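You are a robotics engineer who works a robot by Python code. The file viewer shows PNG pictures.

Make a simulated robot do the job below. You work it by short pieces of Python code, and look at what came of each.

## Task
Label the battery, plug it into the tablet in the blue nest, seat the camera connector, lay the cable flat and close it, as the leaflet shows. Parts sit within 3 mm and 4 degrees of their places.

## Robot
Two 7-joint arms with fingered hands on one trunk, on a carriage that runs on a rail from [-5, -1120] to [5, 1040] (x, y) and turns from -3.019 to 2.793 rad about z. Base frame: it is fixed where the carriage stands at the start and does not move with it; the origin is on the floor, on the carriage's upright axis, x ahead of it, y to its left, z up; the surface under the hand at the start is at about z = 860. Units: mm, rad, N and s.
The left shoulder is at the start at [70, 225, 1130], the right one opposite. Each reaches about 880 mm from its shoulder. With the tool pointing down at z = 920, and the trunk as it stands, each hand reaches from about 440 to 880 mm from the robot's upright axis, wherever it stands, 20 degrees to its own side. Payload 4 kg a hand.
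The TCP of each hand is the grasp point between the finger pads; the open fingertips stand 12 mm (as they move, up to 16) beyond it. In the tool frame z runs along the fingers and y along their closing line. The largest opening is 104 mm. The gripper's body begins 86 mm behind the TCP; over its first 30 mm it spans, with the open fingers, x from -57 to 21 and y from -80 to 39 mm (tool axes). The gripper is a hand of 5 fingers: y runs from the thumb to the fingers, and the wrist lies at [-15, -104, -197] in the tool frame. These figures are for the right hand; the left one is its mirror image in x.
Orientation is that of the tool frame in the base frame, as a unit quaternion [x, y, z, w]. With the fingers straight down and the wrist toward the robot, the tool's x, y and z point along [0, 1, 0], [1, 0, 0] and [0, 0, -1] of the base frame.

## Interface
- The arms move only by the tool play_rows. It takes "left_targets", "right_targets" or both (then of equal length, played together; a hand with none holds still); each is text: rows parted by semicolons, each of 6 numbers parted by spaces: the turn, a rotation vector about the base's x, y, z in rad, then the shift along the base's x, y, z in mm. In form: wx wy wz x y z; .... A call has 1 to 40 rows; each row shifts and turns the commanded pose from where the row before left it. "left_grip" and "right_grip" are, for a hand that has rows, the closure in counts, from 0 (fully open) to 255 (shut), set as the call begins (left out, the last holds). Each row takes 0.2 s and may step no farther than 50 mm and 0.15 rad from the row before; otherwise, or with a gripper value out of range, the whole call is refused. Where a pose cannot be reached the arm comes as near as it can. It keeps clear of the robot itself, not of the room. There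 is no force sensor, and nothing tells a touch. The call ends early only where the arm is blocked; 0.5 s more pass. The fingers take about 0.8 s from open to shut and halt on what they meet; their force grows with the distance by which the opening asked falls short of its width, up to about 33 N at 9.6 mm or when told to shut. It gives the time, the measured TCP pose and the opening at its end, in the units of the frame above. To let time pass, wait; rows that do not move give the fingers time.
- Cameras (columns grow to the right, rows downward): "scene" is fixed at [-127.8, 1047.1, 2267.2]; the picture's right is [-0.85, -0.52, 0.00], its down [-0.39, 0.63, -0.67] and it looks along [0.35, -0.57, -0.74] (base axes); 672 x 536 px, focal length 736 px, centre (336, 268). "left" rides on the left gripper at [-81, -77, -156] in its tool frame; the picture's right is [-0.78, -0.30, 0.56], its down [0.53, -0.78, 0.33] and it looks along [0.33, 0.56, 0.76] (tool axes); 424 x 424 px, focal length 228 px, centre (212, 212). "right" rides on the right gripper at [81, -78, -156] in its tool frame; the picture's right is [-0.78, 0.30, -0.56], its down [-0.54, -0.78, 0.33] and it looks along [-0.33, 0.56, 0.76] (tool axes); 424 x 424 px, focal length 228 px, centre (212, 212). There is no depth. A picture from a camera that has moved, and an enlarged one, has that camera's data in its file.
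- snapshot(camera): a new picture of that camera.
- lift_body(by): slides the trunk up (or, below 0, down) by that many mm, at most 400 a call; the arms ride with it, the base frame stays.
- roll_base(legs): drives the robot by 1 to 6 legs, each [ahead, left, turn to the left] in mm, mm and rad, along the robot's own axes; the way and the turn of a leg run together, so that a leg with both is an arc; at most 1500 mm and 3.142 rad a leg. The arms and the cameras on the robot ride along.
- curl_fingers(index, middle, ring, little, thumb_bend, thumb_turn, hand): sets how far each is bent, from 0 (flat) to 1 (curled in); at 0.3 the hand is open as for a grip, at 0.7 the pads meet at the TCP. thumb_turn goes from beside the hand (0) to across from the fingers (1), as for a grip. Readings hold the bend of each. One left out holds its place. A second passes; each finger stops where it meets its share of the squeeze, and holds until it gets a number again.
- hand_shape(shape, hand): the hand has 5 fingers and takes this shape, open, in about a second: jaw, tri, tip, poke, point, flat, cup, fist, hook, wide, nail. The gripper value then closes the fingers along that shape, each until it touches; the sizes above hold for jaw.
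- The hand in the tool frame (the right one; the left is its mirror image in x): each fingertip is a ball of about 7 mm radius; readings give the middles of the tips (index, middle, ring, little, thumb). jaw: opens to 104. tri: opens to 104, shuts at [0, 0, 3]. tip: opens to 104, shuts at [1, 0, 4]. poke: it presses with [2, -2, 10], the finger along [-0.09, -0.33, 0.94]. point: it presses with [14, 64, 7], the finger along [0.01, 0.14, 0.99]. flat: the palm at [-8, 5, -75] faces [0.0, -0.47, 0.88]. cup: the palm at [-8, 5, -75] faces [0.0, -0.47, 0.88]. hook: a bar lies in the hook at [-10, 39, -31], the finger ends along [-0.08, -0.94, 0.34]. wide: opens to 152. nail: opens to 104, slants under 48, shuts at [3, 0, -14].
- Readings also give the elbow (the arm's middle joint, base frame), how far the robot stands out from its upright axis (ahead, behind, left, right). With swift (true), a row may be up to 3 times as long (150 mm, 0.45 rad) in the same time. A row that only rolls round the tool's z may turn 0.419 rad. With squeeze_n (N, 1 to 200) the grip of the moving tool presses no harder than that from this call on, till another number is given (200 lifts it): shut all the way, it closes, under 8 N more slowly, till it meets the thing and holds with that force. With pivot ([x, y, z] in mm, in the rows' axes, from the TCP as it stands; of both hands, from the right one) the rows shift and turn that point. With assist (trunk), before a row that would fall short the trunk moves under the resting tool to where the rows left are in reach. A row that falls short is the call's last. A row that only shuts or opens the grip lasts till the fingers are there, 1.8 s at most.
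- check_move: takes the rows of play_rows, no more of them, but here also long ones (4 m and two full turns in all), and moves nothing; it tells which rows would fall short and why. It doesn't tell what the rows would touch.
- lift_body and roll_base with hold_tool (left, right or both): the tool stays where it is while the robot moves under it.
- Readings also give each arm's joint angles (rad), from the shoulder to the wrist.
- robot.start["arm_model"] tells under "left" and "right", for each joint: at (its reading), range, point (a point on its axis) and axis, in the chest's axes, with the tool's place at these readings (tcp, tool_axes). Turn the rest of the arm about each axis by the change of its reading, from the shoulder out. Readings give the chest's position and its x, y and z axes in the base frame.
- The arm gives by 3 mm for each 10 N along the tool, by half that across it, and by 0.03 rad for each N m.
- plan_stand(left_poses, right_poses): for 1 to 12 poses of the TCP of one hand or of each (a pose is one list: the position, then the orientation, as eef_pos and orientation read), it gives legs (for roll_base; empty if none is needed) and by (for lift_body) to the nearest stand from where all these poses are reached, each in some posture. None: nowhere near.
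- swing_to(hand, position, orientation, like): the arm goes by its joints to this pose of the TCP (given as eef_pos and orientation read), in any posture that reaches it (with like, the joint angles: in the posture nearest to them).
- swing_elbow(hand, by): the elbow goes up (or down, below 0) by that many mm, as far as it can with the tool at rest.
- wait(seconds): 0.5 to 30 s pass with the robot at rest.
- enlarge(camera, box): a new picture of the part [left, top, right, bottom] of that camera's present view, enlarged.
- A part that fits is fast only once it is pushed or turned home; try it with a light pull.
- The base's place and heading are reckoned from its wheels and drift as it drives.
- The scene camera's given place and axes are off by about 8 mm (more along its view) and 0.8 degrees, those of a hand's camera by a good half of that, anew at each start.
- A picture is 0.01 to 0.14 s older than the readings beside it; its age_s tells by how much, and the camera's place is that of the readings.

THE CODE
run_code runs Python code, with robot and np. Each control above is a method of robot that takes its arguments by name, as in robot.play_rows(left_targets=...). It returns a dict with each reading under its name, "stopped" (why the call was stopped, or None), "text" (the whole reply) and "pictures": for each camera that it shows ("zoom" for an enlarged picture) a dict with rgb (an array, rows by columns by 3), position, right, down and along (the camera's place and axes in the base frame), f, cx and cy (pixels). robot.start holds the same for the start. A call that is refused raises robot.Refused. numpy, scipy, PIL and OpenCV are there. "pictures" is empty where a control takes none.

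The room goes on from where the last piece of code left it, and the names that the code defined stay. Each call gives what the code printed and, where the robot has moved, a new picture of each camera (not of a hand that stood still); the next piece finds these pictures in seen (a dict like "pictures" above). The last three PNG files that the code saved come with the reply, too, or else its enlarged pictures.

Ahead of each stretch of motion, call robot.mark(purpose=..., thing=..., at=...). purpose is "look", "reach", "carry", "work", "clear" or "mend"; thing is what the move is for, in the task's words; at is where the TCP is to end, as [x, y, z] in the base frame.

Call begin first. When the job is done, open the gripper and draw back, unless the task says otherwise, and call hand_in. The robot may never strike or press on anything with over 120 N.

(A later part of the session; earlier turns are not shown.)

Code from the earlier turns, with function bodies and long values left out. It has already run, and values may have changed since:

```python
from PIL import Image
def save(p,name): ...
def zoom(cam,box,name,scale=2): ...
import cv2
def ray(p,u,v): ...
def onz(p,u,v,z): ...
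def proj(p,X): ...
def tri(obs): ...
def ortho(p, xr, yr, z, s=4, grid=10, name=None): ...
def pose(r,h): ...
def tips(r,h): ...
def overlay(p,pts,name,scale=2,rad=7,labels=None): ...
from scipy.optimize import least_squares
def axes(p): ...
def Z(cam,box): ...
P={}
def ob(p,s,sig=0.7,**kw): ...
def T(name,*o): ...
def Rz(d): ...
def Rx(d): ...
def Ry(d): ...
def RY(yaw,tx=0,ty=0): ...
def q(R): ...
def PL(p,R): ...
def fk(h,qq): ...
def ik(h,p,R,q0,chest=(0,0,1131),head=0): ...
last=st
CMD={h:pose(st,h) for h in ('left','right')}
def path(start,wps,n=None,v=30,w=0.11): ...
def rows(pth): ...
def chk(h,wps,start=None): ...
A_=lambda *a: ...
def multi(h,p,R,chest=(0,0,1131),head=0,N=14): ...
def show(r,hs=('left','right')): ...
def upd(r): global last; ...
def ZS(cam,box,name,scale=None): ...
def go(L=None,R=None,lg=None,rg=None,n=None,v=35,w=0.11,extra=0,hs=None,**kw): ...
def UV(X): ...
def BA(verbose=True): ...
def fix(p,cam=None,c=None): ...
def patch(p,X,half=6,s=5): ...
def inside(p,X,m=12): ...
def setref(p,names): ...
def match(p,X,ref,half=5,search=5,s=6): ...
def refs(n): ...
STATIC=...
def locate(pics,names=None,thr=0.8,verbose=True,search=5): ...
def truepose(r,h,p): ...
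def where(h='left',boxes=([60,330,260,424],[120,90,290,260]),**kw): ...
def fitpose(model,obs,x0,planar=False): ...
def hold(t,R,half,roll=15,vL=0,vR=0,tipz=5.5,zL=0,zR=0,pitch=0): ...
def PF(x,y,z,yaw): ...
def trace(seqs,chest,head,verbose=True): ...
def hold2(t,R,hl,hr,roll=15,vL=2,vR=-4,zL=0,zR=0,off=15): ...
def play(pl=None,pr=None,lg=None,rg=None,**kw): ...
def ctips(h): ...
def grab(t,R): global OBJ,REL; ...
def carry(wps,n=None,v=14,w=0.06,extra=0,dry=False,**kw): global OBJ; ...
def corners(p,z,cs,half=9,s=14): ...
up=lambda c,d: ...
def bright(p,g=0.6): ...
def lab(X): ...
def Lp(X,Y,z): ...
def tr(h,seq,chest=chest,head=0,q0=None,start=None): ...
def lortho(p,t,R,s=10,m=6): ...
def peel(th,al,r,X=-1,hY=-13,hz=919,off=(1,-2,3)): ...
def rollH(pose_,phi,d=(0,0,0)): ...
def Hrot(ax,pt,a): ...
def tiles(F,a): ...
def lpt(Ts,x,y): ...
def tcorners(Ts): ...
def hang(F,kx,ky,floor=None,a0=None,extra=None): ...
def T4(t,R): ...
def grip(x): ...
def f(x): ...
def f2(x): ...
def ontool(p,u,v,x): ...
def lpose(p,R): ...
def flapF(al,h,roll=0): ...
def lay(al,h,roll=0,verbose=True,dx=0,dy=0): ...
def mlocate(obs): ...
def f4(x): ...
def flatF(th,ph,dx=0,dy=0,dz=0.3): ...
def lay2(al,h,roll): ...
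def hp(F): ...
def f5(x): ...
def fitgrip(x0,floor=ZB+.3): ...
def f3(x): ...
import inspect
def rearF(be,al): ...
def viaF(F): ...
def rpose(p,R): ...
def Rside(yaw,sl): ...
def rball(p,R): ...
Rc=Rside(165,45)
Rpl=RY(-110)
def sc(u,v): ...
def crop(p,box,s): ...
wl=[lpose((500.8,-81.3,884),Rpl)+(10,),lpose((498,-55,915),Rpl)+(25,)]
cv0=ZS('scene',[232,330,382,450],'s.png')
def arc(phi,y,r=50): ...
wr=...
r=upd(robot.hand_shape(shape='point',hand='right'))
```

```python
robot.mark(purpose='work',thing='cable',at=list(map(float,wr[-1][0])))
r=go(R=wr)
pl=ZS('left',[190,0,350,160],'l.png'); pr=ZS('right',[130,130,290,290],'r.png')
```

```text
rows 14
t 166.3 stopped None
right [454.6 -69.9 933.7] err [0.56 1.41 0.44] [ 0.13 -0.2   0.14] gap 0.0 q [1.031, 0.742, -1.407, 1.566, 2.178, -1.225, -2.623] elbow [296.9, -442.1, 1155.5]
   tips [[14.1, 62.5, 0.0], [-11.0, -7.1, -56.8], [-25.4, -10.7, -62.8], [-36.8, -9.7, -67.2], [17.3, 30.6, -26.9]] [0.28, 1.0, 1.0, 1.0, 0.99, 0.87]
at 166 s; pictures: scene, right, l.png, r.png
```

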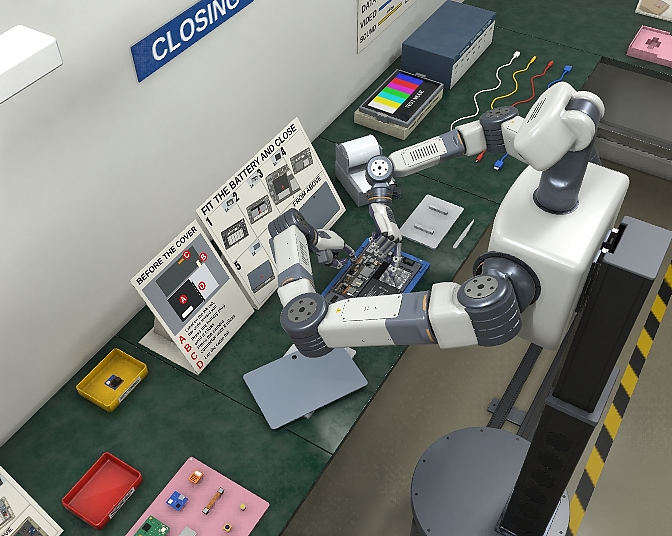

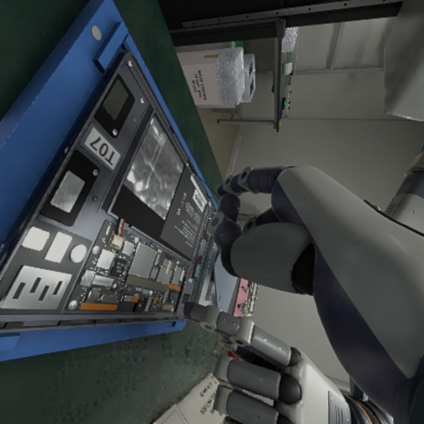

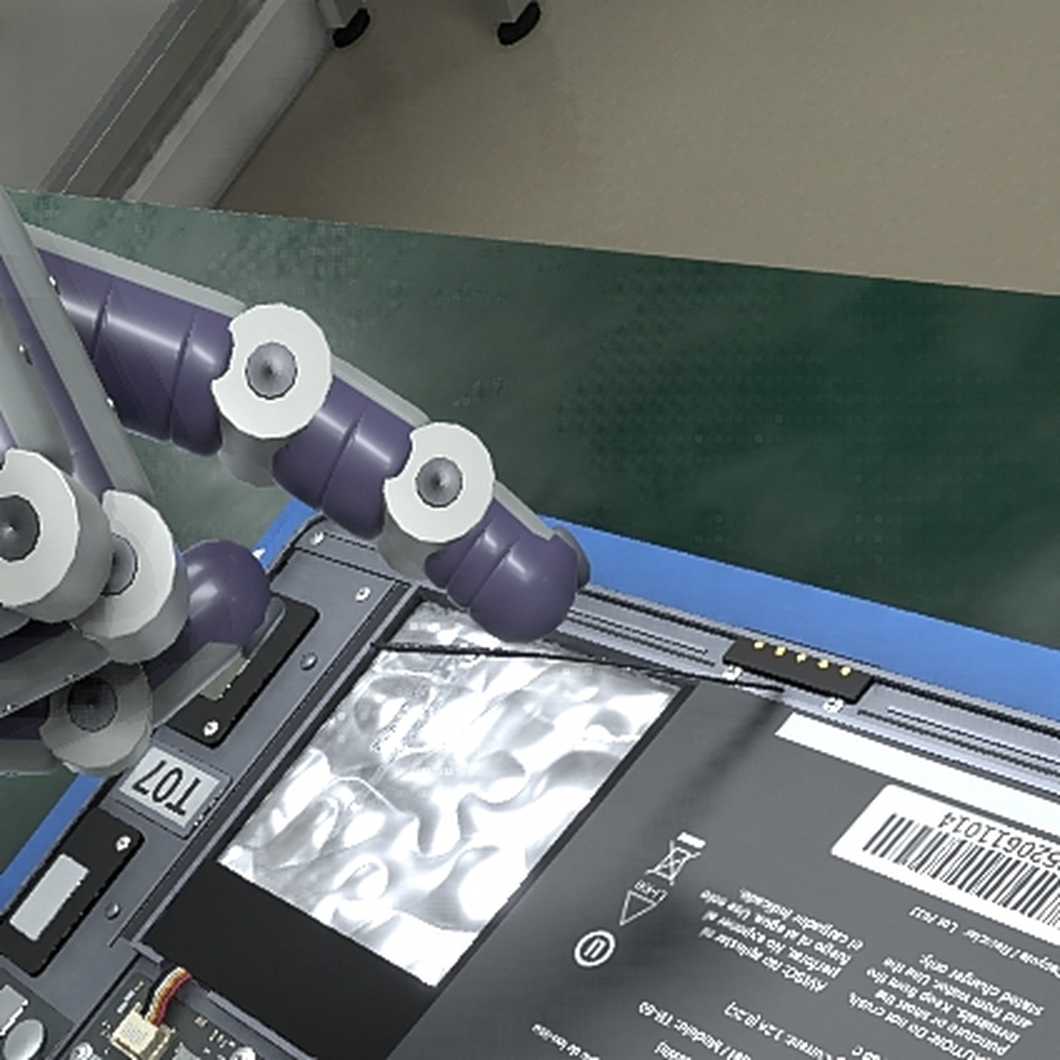

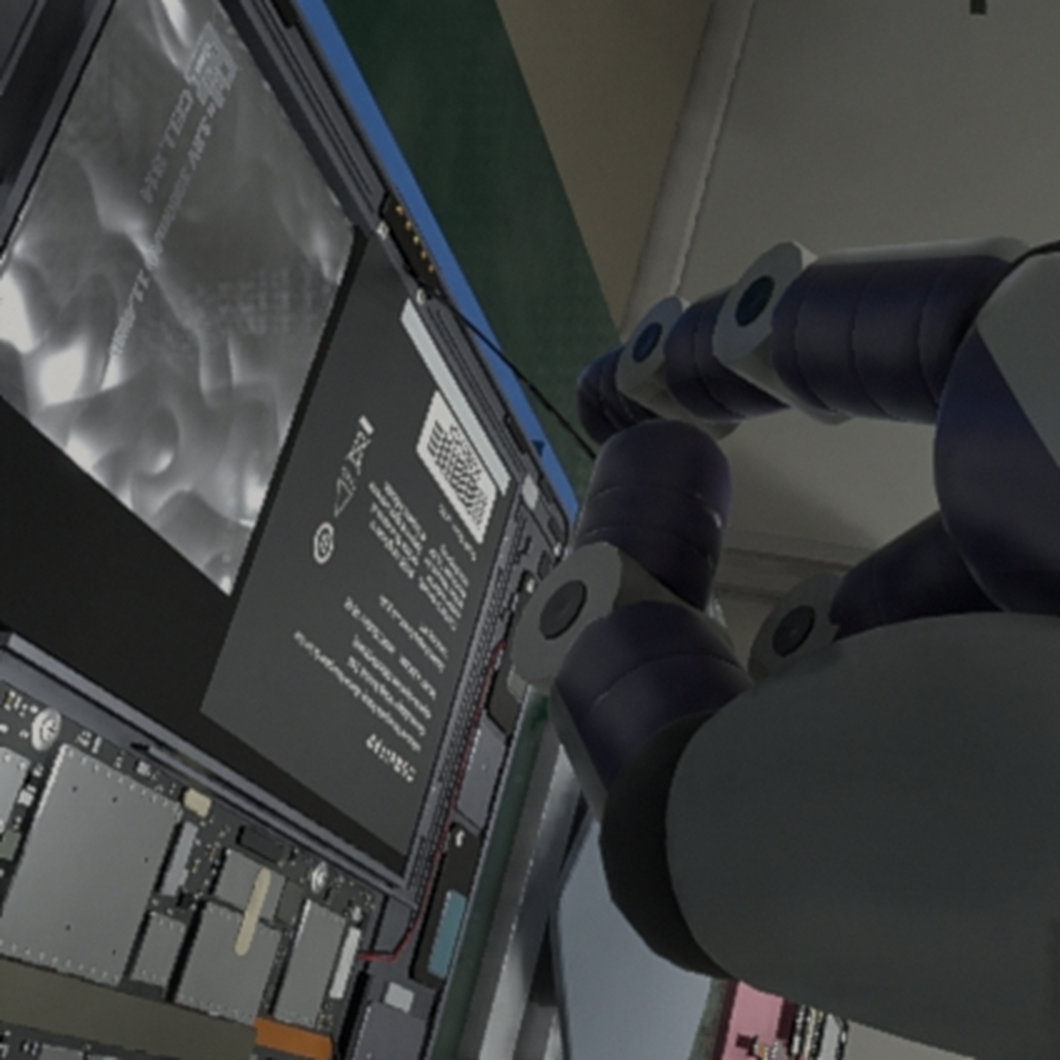

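```python
wr=[arc(48,-67.5)+(12,),arc(32,-70)+(12,),arc(16,-70.3)+(8,),rball((418,-70.3,886),Rc)+(4,),rball((418,-70.3,882.5),Rc)+(3,)]
robot.mark(purpose='work',thing='cable',at=list(map(float,wr[-1][0])))
r=go(R=wr); print(r['chest axes'])
pl=ZS('left',[200,70,330,200],'l.png'); pr=ZS('right',[160,130,290,260],'r.png')
```

```text
rows 10
t 168.7 stopped None
right [480.3 -76.3 894.9] err [-0.27  0.81  2.78] [ 0.16  0.07 -0.1 ] gap 0.0 q [0.988, 0.656, -1.393, 1.363, 2.173, -1.283, -2.74] elbow [307.2, -419.3, 1137.7]
   tips [[11.8, 62.7, -0.1], [-11.0, -7.1, -56.8], [-25.4, -10.7, -62.8], [-36.8, -9.7, -67.2], [17.3, 30.6, -26.9]] [0.28, 1.0, 1.0, 1.0, 0.99, 0.87]
[[1.0, 0.0, 0.0002], [0.0, 1.0, 0.0], [-0.0002, 0.0, 1.0]]
at 169 s; pictures: scene, right, l.png, r.png
```

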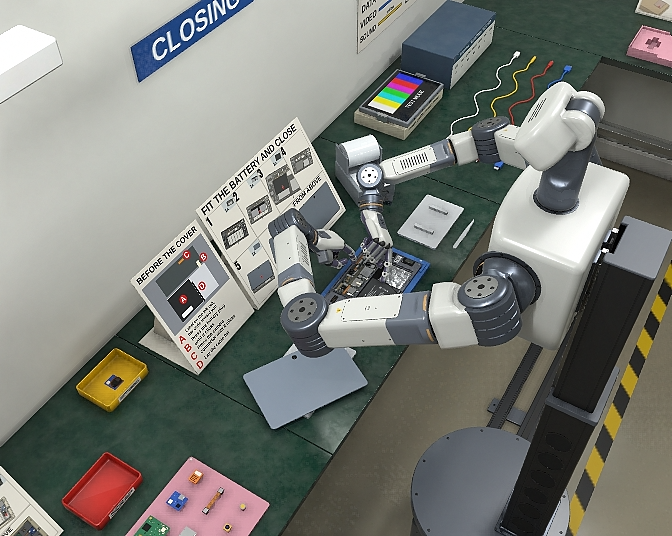

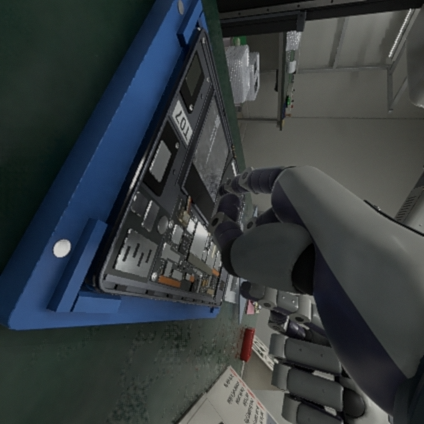

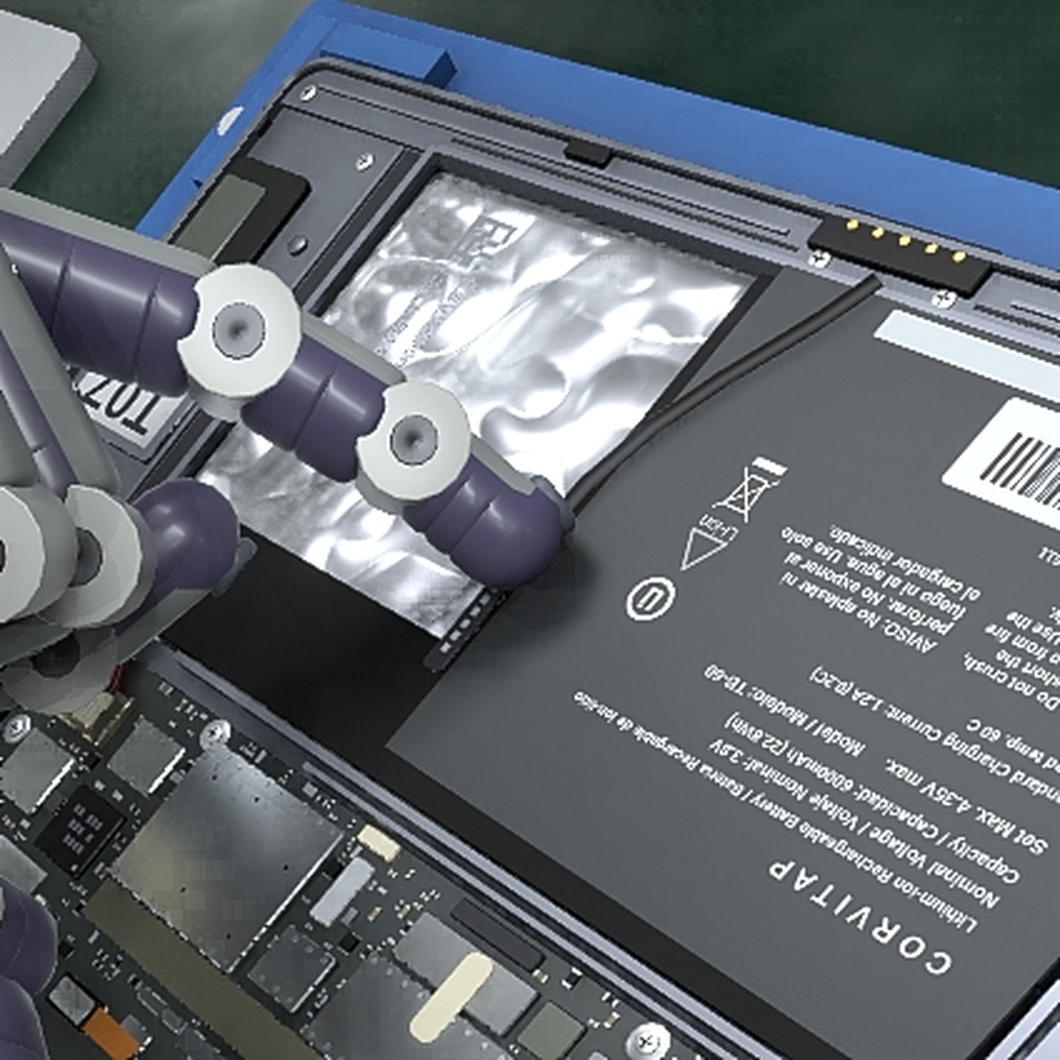

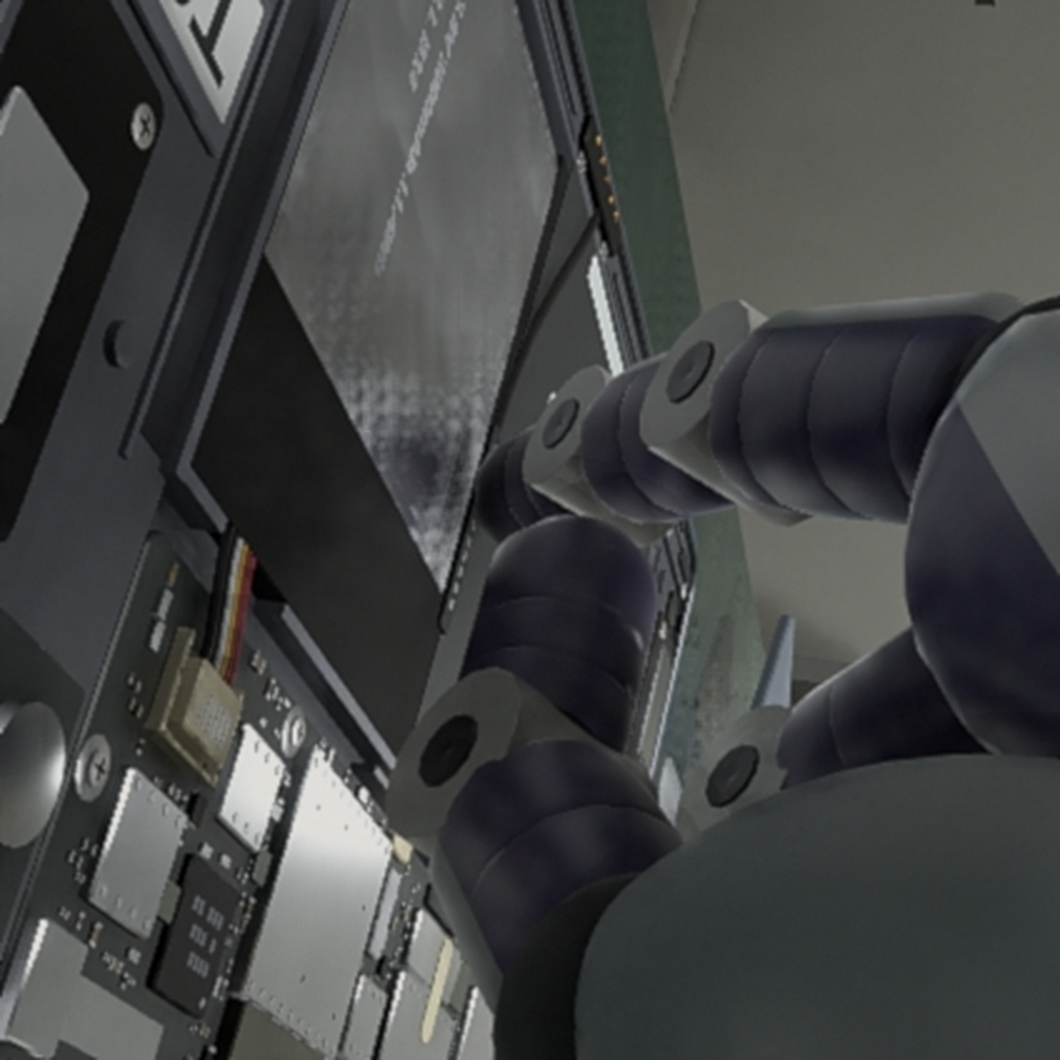

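```python
nm=['l2','l3','l4','l5','l6','l7','l8','l9','r2','r3','r4','r5','r6','r7','r8','r9']
ims=[]
for n in nm:
    p=globals()[n]; im=cv2.resize(p['rgb'],(400,400)).copy(); cv2.putText(im,n,(5,25),0,0.9,(255,255,0),2); ims.append(im); print(n,np.round(p['position']))
Image.fromarray(np.vstack([np.hstack(ims[i:i+4]) for i in range(0,16,4)])).save('m.png')
for n in ['TL','l0','r0','lu','ll','lf','gl','RL','gl2','REL','OBJ','bt','bR','B0','BAY']: print(n,globals()[n])
```

```text
l2 [ 266. -202. 1052.]
l3 [ 265. -200. 1031.]
l4 [ 267. -210. 1027.]
l5 [ 266. -208. 1030.]
l6 [ 285. -205. 1054.]
l7 [ 434. -162. 1064.]
l8 [ 429. -161. 1061.]
l9 [ 326.   -8. 1062.]
r2 [ 411. -433. 1211.]
r3 [ 410. -431. 1210.]
r4 [ 410. -432. 1210.]
r5 [ 410. -431. 1210.]
r6 [ 411. -433. 1210.]
r7 [ 231. -232. 1044.]
r8 [ 237. -229. 1041.]
r9 [ 332. -209. 1051.]
TL [-0.5 -0.6  3.3]
l0 (array([407.06,  23.56, 890.75]), array([[-0.05,  1.  ,  0.  ],
       [ 0.96,  0.05, -0.27],
       [-0.27, -0.01, -0.96]]))
r0 (array([ 402.94, -119.11,  888.83]), array([[-0.95, -0.31, -0.01],
       [-0.31,  0.95, -0.01],
       [ 0.02, -0.01, -1.  ]]))
lu [ 0.83 -0.56]
ll (517, 141)
lf [ 559.35 -323.4   918.9 ]
gl [ 570.13 -330.66]
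RL [[ 0.26  0.97  0.  ]
 [ 0.97 -0.26  0.  ]
 [ 0.    0.   -1.  ]]
gl2 [ 571.52 -330.03]
REL {'left': (array([-80.08,  -2.68,  12.17]), array([[-0.97, -0.06,  0.23],
       [-0.06,  1.  ,  0.  ],
       [-0.23, -0.01, -0.97]])), 'right': (array([62.39, -7.11,  4.08]), array([[ 0.31, -0.95, -0.03],
       [-0.95, -0.31, -0.01],
       [ 0.  ,  0.04, -1.  ]]))}
OBJ (array([410.55, -56.7 , 881.92]), array([[-0.  ,  1.  ,  0.  ],
       [-1.  , -0.  ,  0.05],
       [ 0.05, -0.  ,  1.  ]]))
bt [410.64 -56.27 876.66]
bR [[-0.    1.    0.02]
 [-1.   -0.   -0.  ]
 [-0.   -0.02  1.  ]]
B0 (array([ 407.2 , -248.55,  870.  ]), array([[-0.95,  0.31,  0.  ],
       [-0.31, -0.95, -0.  ],
       [-0.  ,  0.  ,  1.  ]]))
BAY [410.65 -56.85]
at 169 s; pictures: m.png
```

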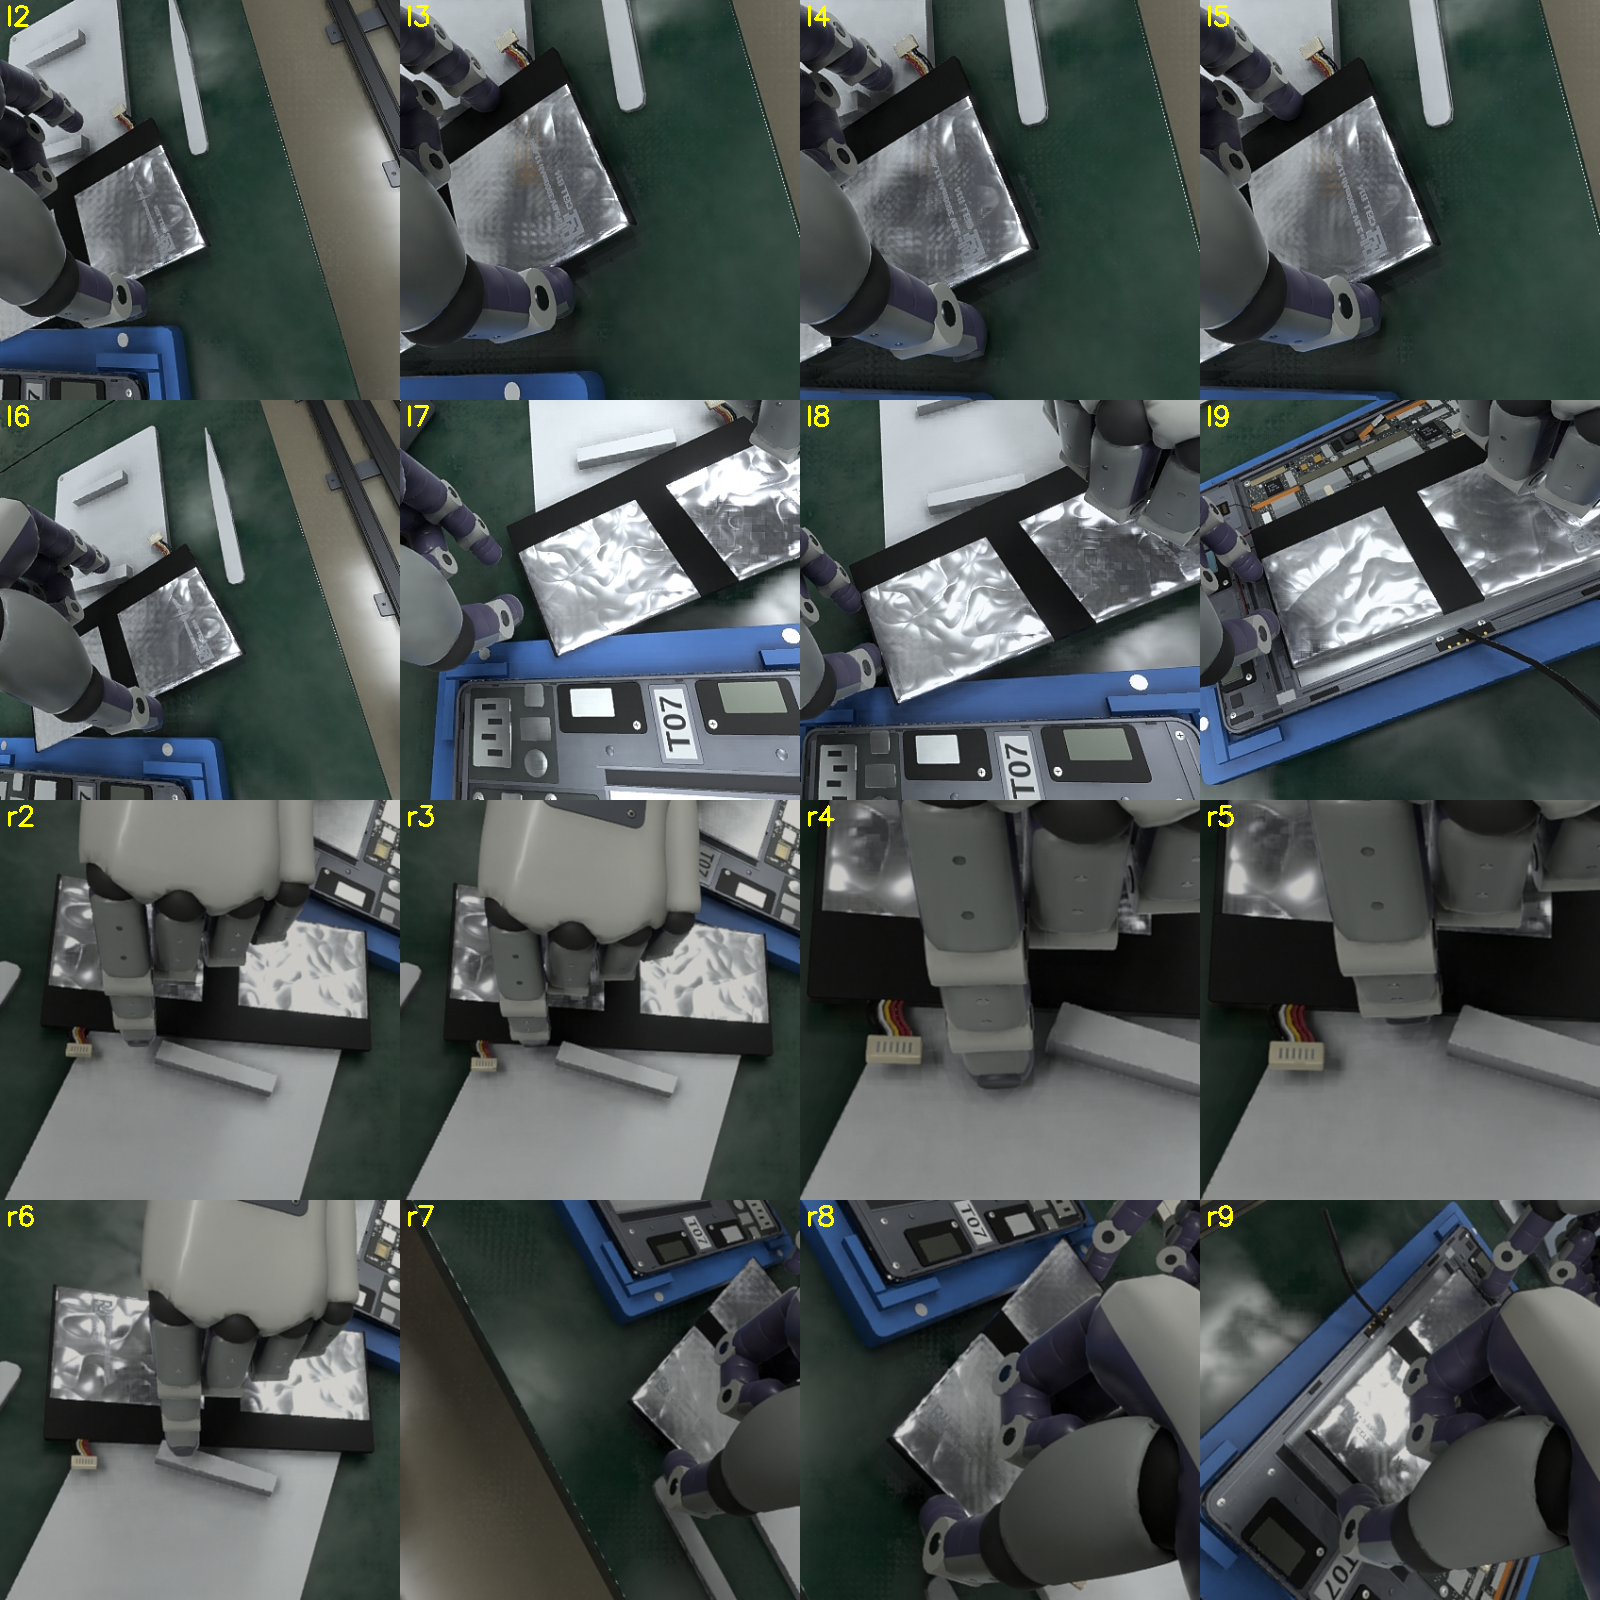

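```python
print({k:np.round(v,1).tolist() for k,v in P.items()})
CH=A_(*last['chest position'])
def Rroll(yaw,roll): return RY(yaw,0,0)@Ry(roll)
print(Rroll(0,15).round(2),Rroll(0,-15).round(2),Rroll(180,15).round(2))
print('A: left two contacts, right thumb')
tr('left',[(A_(500,200,950),Rroll(-70,-8)),(A_(490,390,876),Rroll(-27,-14)),(A_(470,230,920),Rroll(-12,-14)),(A_(440,70,882),Rroll(3,-14))],chest=CH)
tr('right',[(A_(420,0,950),RY(120)),(A_(380,190,876),RY(70)),(A_(410,20,920),RY(85)),(A_(440,-160,882),RY(100))],chest=CH)
print('B: right two contacts, left thumb')
tr('left',[(A_(490,200,950),RY(-115)),(A_(475,360,876),RY(-130)),(A_(460,200,920),RY(-115)),(A_(440,40,882),RY(-100))],chest=CH)
tr('right',[(A_(420,0,950),Rside(155,60)),(A_(365,167,876),Rside(147,76)),(A_(400,0,920),Rside(162,76)),(A_(440,-185,882),Rside(177,76))],chest=CH)
```

```text
{'arrow5': [671.1, 98.9, 911.9], 'batA': [491.8, -261.3, 871.4], 'batB': [342.6, -304.4, 868.7], 'c1far': [485.5, -242.8, 871.3], 'c1in': [416.7, -262.6, 870.5], 'c1near': [399.9, -205.2, 873.0], 'c2far': [338.4, -285.1, 869.4], 'c2in': [399.6, -267.6, 870.2], 'cam5': [682.4, 91.2, 932.8], 'cardBR': [705.0, 176.1, 962.2], 'cardW': [709.2, 211.2, 969.7], 'cardW2': [743.0, 210.8, 1028.8], 'covcam': [482.7, 240.5, 877.0], 'dimple1': [504.2, 33.2, 877.5], 'dimple2': [484.2, 33.4, 877.6], 'dimple3': [484.3, 51.3, 877.6], 'disc': [480.1, -143.9, 878.7], 'lab1': [648.7, -330.6, 919.3], 'lab2': [599.6, -403.6, 919.2], 'lab3': [534.8, -359.9, 918.9], 'lab4': [583.9, -286.9, 918.9], 'lfBL': [644.3, 157.6, 864.3], 'lfBR': [641.4, -263.1, 864.7], 'li': [582.3, -370.2, 919.2], 'li0': [686.7, 85.2, 1176.6], 'lin1': [677.2, -345.1, 919.1], 'lin2': [623.8, -424.7, 919.0], 'll0': [685.6, 135.0, 1199.2], 'lm0': [688.0, 102.4, 1175.9], 'lr0':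 [688.3, 119.1, 1179.9], 'lt': [568.4, 90.5, 1178.2], 'ndotFR': [506.8, -190.1, 872.3], 'ndotNR': [370.8, -189.5, 872.2], 'plug': [361.1, -313.3, 875.3], 'ri': [506.3, -350.5, 1110.0], 'rm': [507.3, -367.3, 1108.4], 'rr': [507.7, -383.9, 1112.8], 'rt': [388.9, -356.4, 1110.7], 'scrFL': [508.1, 13.0, 876.3], 'scrFR': [507.2, -130.1, 876.3], 'sdot': [469.7, -433.3, 865.4], 'twz': [317.4, -402.0, 867.8], 'bar1': [445.6, -396.6, 873.6], 'bar2a': [446.0, -296.8, 873.8], 'bar2b': [390.6, -296.8, 873.7], 'bar2c': [390.3, -306.5, 873.7], 'bar2d': [445.8, -306.8, 873.6], 'batD': [320.3, -227.3, 871.8], 'c2near': [383.1, -209.5, 872.0], 'cabbase': [367.3, -53.4, 879.4], 'cabtip': [308.9, -69.2, 912.9], 'cdot': [504.8, 149.3, 865.5], 'lin3': [555.4, -374.0, 919.0], 'lin4': [604.7, -300.5, 919.0], 'ndotFL': [508.4, 76.1, 872.4], 'scrA': [365.9, -169.4, 878.0], 'scrB': [373.1, -148.4, 877.0], 'scrC': [409.0, -158.0, 879.0], 'scrD': [437.0, -157.7, 878.8], 'scrE': [475.2, -130.8, 876.4], 'scrF': [458.4, -95.9, 876.3], 'scrG': [459.0, -9.8, 876.3], 'scrH': [367.1, -44.3, 877.7], 'scrI': [366.9, -63.3, 878.3], 'scrJ': [369.2, 57.7, 878.1], 'scrK': [511.2, 56.3, 878.1], 'st1': [582.4, -290.9, 919.0], 'st2': [545.6, -345.6, 919.0], 'con': [500.2, -81.2, 885.5], 'ndotNL': [372.3, 76.5, 872.4], 'scrM': [494.7, -46.9, 876.4], 'scrN': [383.1, 45.5, 878.6], 'batA2': [493.1, -262.6, 870.0], 'batB2': [345.7, -310.6, 869.5], 'batD2': [320.9, -234.3, 873.8], 'c1far2': [486.6, -244.4, 870.0], 'c2far2': [340.8, -291.6, 870.2], 'c2in2': [401.7, -271.8, 870.0], 'plug2': [364.6, -318.9, 874.9], 'batA3': [493.4, -261.6, 872.4], 'batB3': [345.9, -310.7, 868.8], 'c1in3': [418.4, -265.9, 870.8], 'c1near3': [400.2, -208.9, 873.8], 'c2in3': [401.3, -271.7, 870.6], 'c2near3': [382.7, -215.3, 873.1]}
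[[ 0.    1.    0.  ]
 [ 0.97  0.    0.26]
 [ 0.26  0.   -0.97]] [[ 0.    1.    0.  ]
 [ 0.97  0.   -0.26]
 [-0.26  0.   -0.97]] [[-0.   -1.   -0.  ]
 [-0.97  0.   -0.26]
 [ 0.26  0.   -0.97]]
A: left two contacts, right thumb
   l [ 0.85  0.94 -1.02  1.7   1.66 -1.1  -0.66] 0.0 0.8 [ 237.  489. 1155.]
   l [ 0.1   1.02 -0.24  1.55  1.52 -0.96 -0.47] 0.0 0.81 [ 108.  511. 1109.]
   l [ 0.28  1.06 -0.63  2.07  0.82 -0.89  0.68] 0.0 0.44 [ 133.  516. 1125.]
   l [ 0.51  0.68 -1.15  2.13  0.16 -1.29  1.41] 0.0 0.36 [ 211.  423. 1051.]
   r [ 1.09  0.5  -1.38  1.72  1.69 -1.21 -1.02] 0.0 0.46 [ 345. -371. 1151.]
   r [ 0.82  0.08 -1.46  1.65  0.63 -1.04  0.32] 0.0 0.48 [ 321. -231. 1059.]
   r [ 0.88  0.55 -1.29  1.92  1.14 -1.03 -0.25] 0.0 0.51 [ 305. -386. 1101.]
   r [ 0.77  0.87 -1.14  1.74  1.63 -1.11 -1.12] 0.0 0.59 [ 239. -474. 1128.]
B: right two contacts, left thumb
   l [ 1.1   0.85 -1.3   1.54  1.92 -1.36 -1.45] 0.0 0.65 [ 285.  468. 1186.]
   l [ 1.08  0.95 -1.44  1.19  1.98 -1.53 -2.13] 0.0 0.48 [ 260.  488. 1189.]
   l [ 0.99  0.89 -1.27  1.62  1.86 -1.3  -1.45] 0.0 0.49 [ 264.  477. 1170.]
   l [ 0.85  0.61 -1.25  1.72  1.46 -1.07 -0.86] 0.0 0.73 [ 292.  404. 1103.]
   r [ 0.94  0.58 -1.23  1.76  1.77 -1.24 -1.91] 0.0 0.41 [ 312. -396. 1120.]
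   r [ 0.95  0.06 -1.47  1.43  1.53 -1.14 -1.44] 0.0 0.46 [ 349. -226. 1094.]
   r [ 1.12  0.44 -1.49  1.63  1.83 -1.35 -1.83] 0.0 0.49 [ 355. -353. 1152.]
   r [ 1.18  0.7  -1.61  1.46  1.91 -1.56 -2.47] 0.0 0.45 [ 321. -430. 1183.]
at 169 s; pictures: none, as the robot has not moved
```

```python
def rectfit(obs,x0,L=None,W=None,z=877):
    """obs: (pic,scale,edge,u,v[,z]); edges F far,N near,L left,R right; returns cx,cy,yaw,L,W"""
    pts=[(o[2],onz(fix(o[0]),o[3]/o[1],o[4]/o[1],o[5] if len(o)>5 else z)) for o in obs]
    def f(x):
        R=Rz(x[2]); out=[]
        for e,X in pts:
            d=R.T@(X-A_(x[0],x[1],0)); l=L or x[3]; w=W or x[4]
            out.append({'F':d[0]-w/2,'N':d[0]+w/2,'L':d[1]-l/2,'R':d[1]+l/2}[e])
        return np.array(out+[0.01*(x[3]-240),0.01*(x[4]-158.5)])
    s=least_squares(f,list(x0)+[240,158.5]); print(s.x.round(2),s.fun.round(1)); return s.x
cvp=rectfit([(cv0,2,'F',120,393),(cv0,2,'F',456,240),(cv0,2,'F',575,186),(cv0,2,'L',104,430,876),(cv0,2,'L',346,872,876),(cv0,2,'N',392,882,876),(cv0,2,'N',1203,484,876),(cv0,2,'R',1008,159),(cv0,2,'R',1210,457)],(428,279,-30))
print(onz(fix(cv0),559/2,243/2,877))
for uv in [(1112,195),(1075,256),(1045,157),(680,782),(556,122),(457,238)]: print(onz(fix(cv0),uv[0]/2,uv[1]/2,865.5))
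```

```text
[428.37 279.34 -29.62 241.41 160.19] [-0.5  0.1  0.3 -1.   1.  -0.8  0.8 -0.9  0.9  0.   0. ]
[482.5  240.57 877.  ]
[371.18 146.37 865.5 ]
[369.65 168.3  865.5 ]
[392.58 144.73 865.5 ]
[373.24 353.89 865.5 ]
[509.88 201.37 865.5 ]
[511.35 246.24 865.5 ]
at 169 s; pictures: none, as the robot has not moved
```

```python
wr=[up(CMD['right'],(-1,0,14))+(10,),(CMD['right'][0]+A_(-18,4,42),Rside(158,52),25)]
robot.mark(purpose='clear',thing='cable',at=list(map(float,wr[-1][0])))
r=go(R=wr)
pl=ZS('left',[200,70,330,200],'l.png'); pr=ZS('right',[100,130,260,290],'r.png')
```

```text
rows 5
t 170.2 stopped None
right [462.3 -71.7 934.2] err [-0.27  1.41  0.08] [ 0.07 -0.    0.19] gap 0.0 q [1.075, 0.742, -1.438, 1.604, 2.108, -1.166, -2.403] elbow [304.9, -439.8, 1166.1]
   tips [[13.6, 62.7, 0.1], [-11.0, -7.1, -56.8], [-25.4, -10.7, -62.8], [-36.8, -9.7, -67.2], [17.3, 30.6, -26.9]] [0.29, 1.0, 1.0, 1.0, 0.99, 0.87]
at 170 s; pictures: scene, right, l.png, r.png
```

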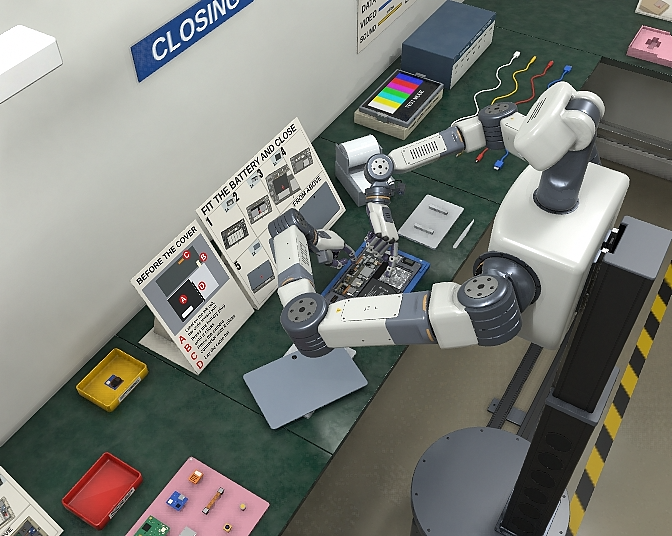

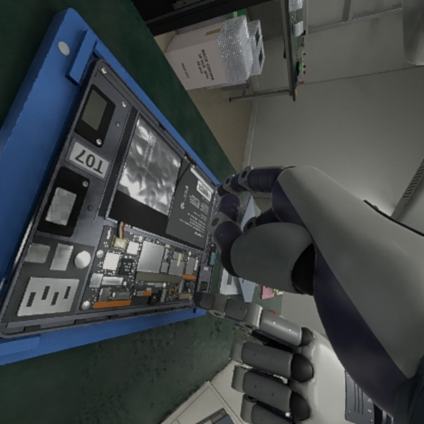

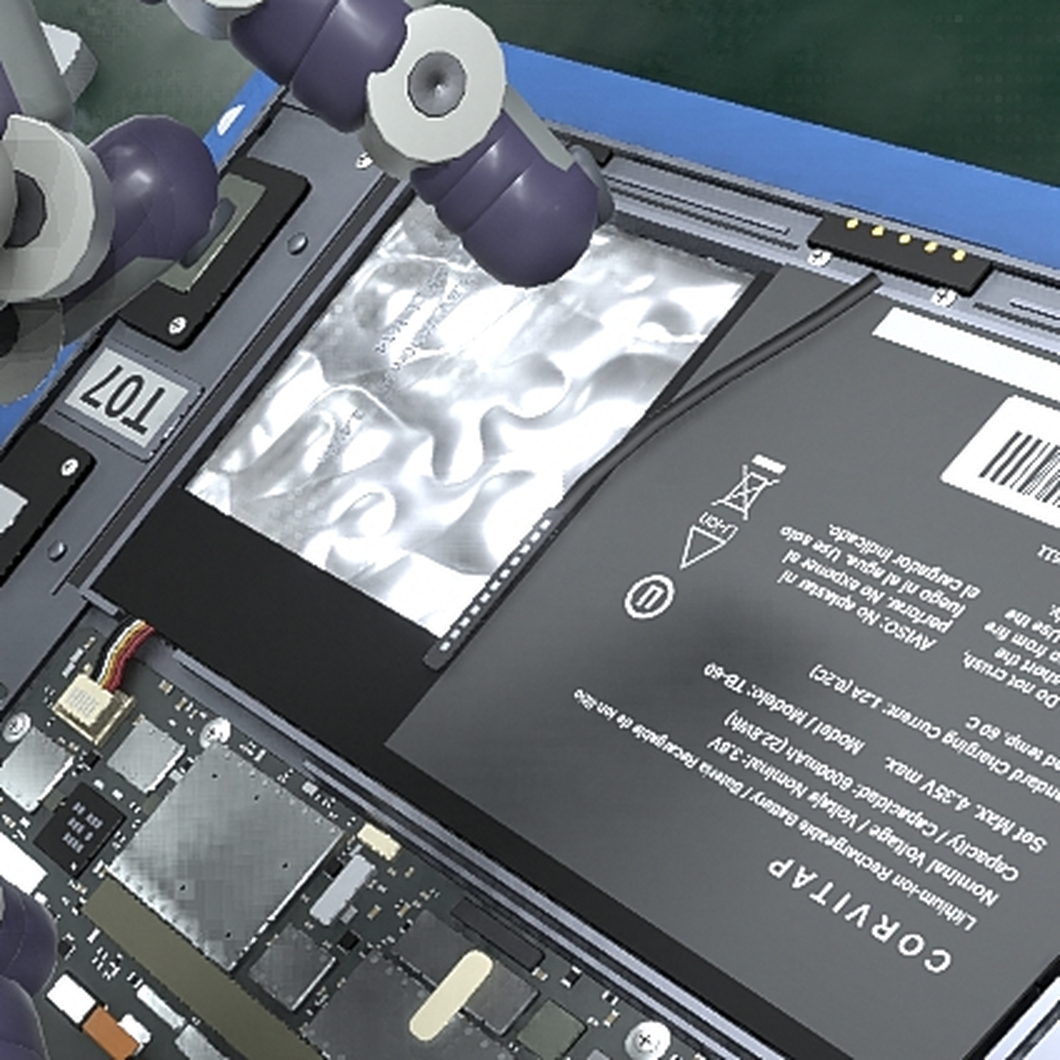

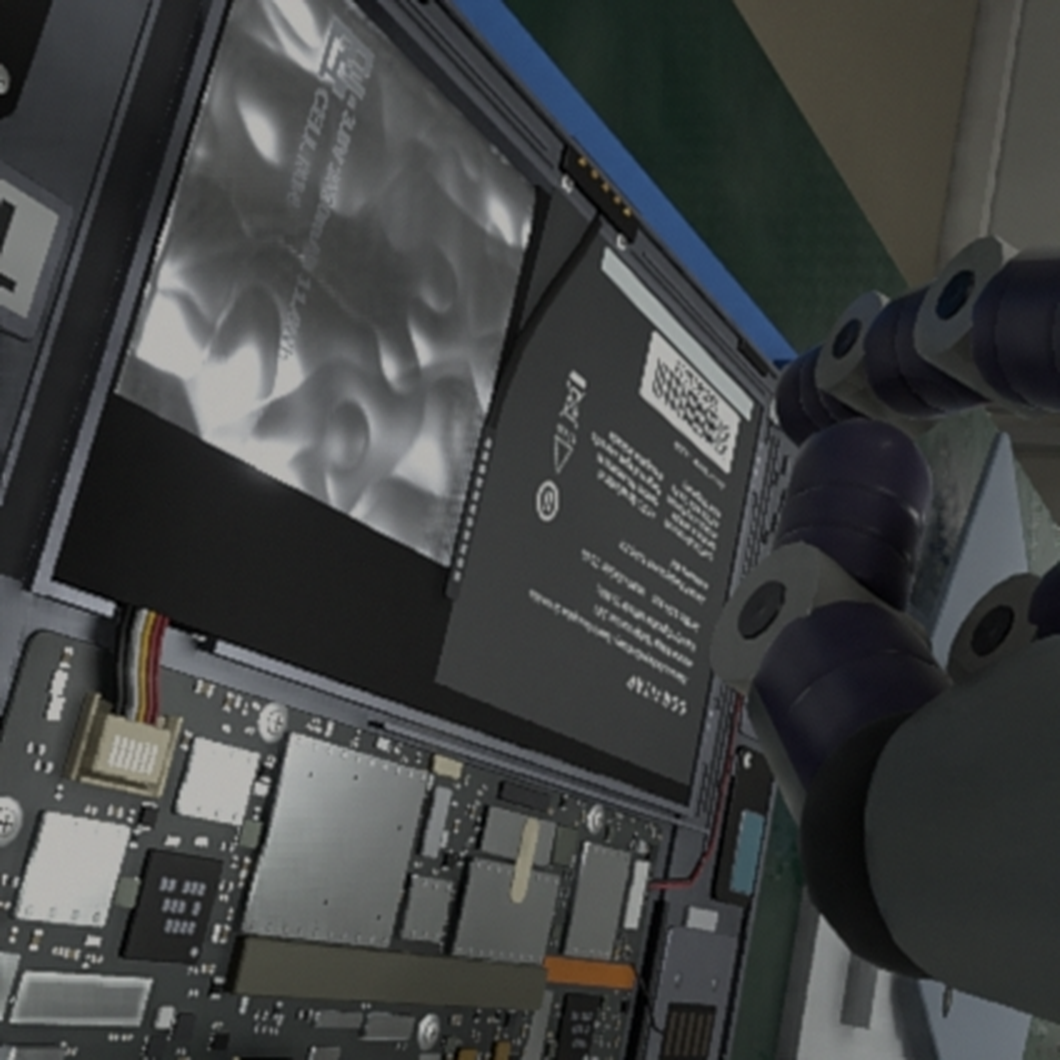

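```python
t1=ZS('left',[255,255,355,355],'a.png'); t2=ZS('left',[334,100,424,190],'b.png'); t3=ZS('right',[0,200,140,340],'c.png')
t4=Z('right',[40,20,150,130]); t5=Z('left',[200,50,270,120]); t6=Z('left',[150,60,424,334]); t7=Z('right',[0,30,310,340])
locate([t1,t2,t5,t6,pl])
for p in (t3,t4,pr):
    for n in STATIC:
        if n in P and inside(fix(p),P[n]): print(n,(proj(fix(p),P[n])*2.5).round(),end='; ')
    print()
```

```text
18 pts [('ndotFL', 3.5), ('scrK', 0.3), ('dimple1', 0.3), ('dimple3', 6.7), ('scrC', 2.2), ('ndotFL', 1.1), ('scrE', 0.2), ('scrF', 0.1), ('scrFL', 0.4), ('scrM', 0.8), ('scrK', 0.5), ('scrH', 0.8), ('dimple1', 0.3), ('dimple2', 0.3), ('dimple3', 0.4), ('scrD', 0.3), ('scrF', 0.6), ('scrH', 1.3)] [-0.06  0.    0.12] [ 0.52 -0.94 -0.36]
scrE [756. 395.]; scrFR [648. 783.]; disc [624. 438.]; 
ndotNR [234. 256.]; scrA [613. 466.]; scrB [803. 795.]; 
ndotNL [818. 495.]; scrF [270. 711.]; scrG [593. 812.]; scrM [ 426. 1023.]; scrJ [817. 457.]; scrN [790. 498.]; scrH [615. 235.]; scrI [564. 176.]; dimple2 [675. 973.]; dimple3 [711. 978.];
at 170 s; pictures: a.png, b.png, c.png
```

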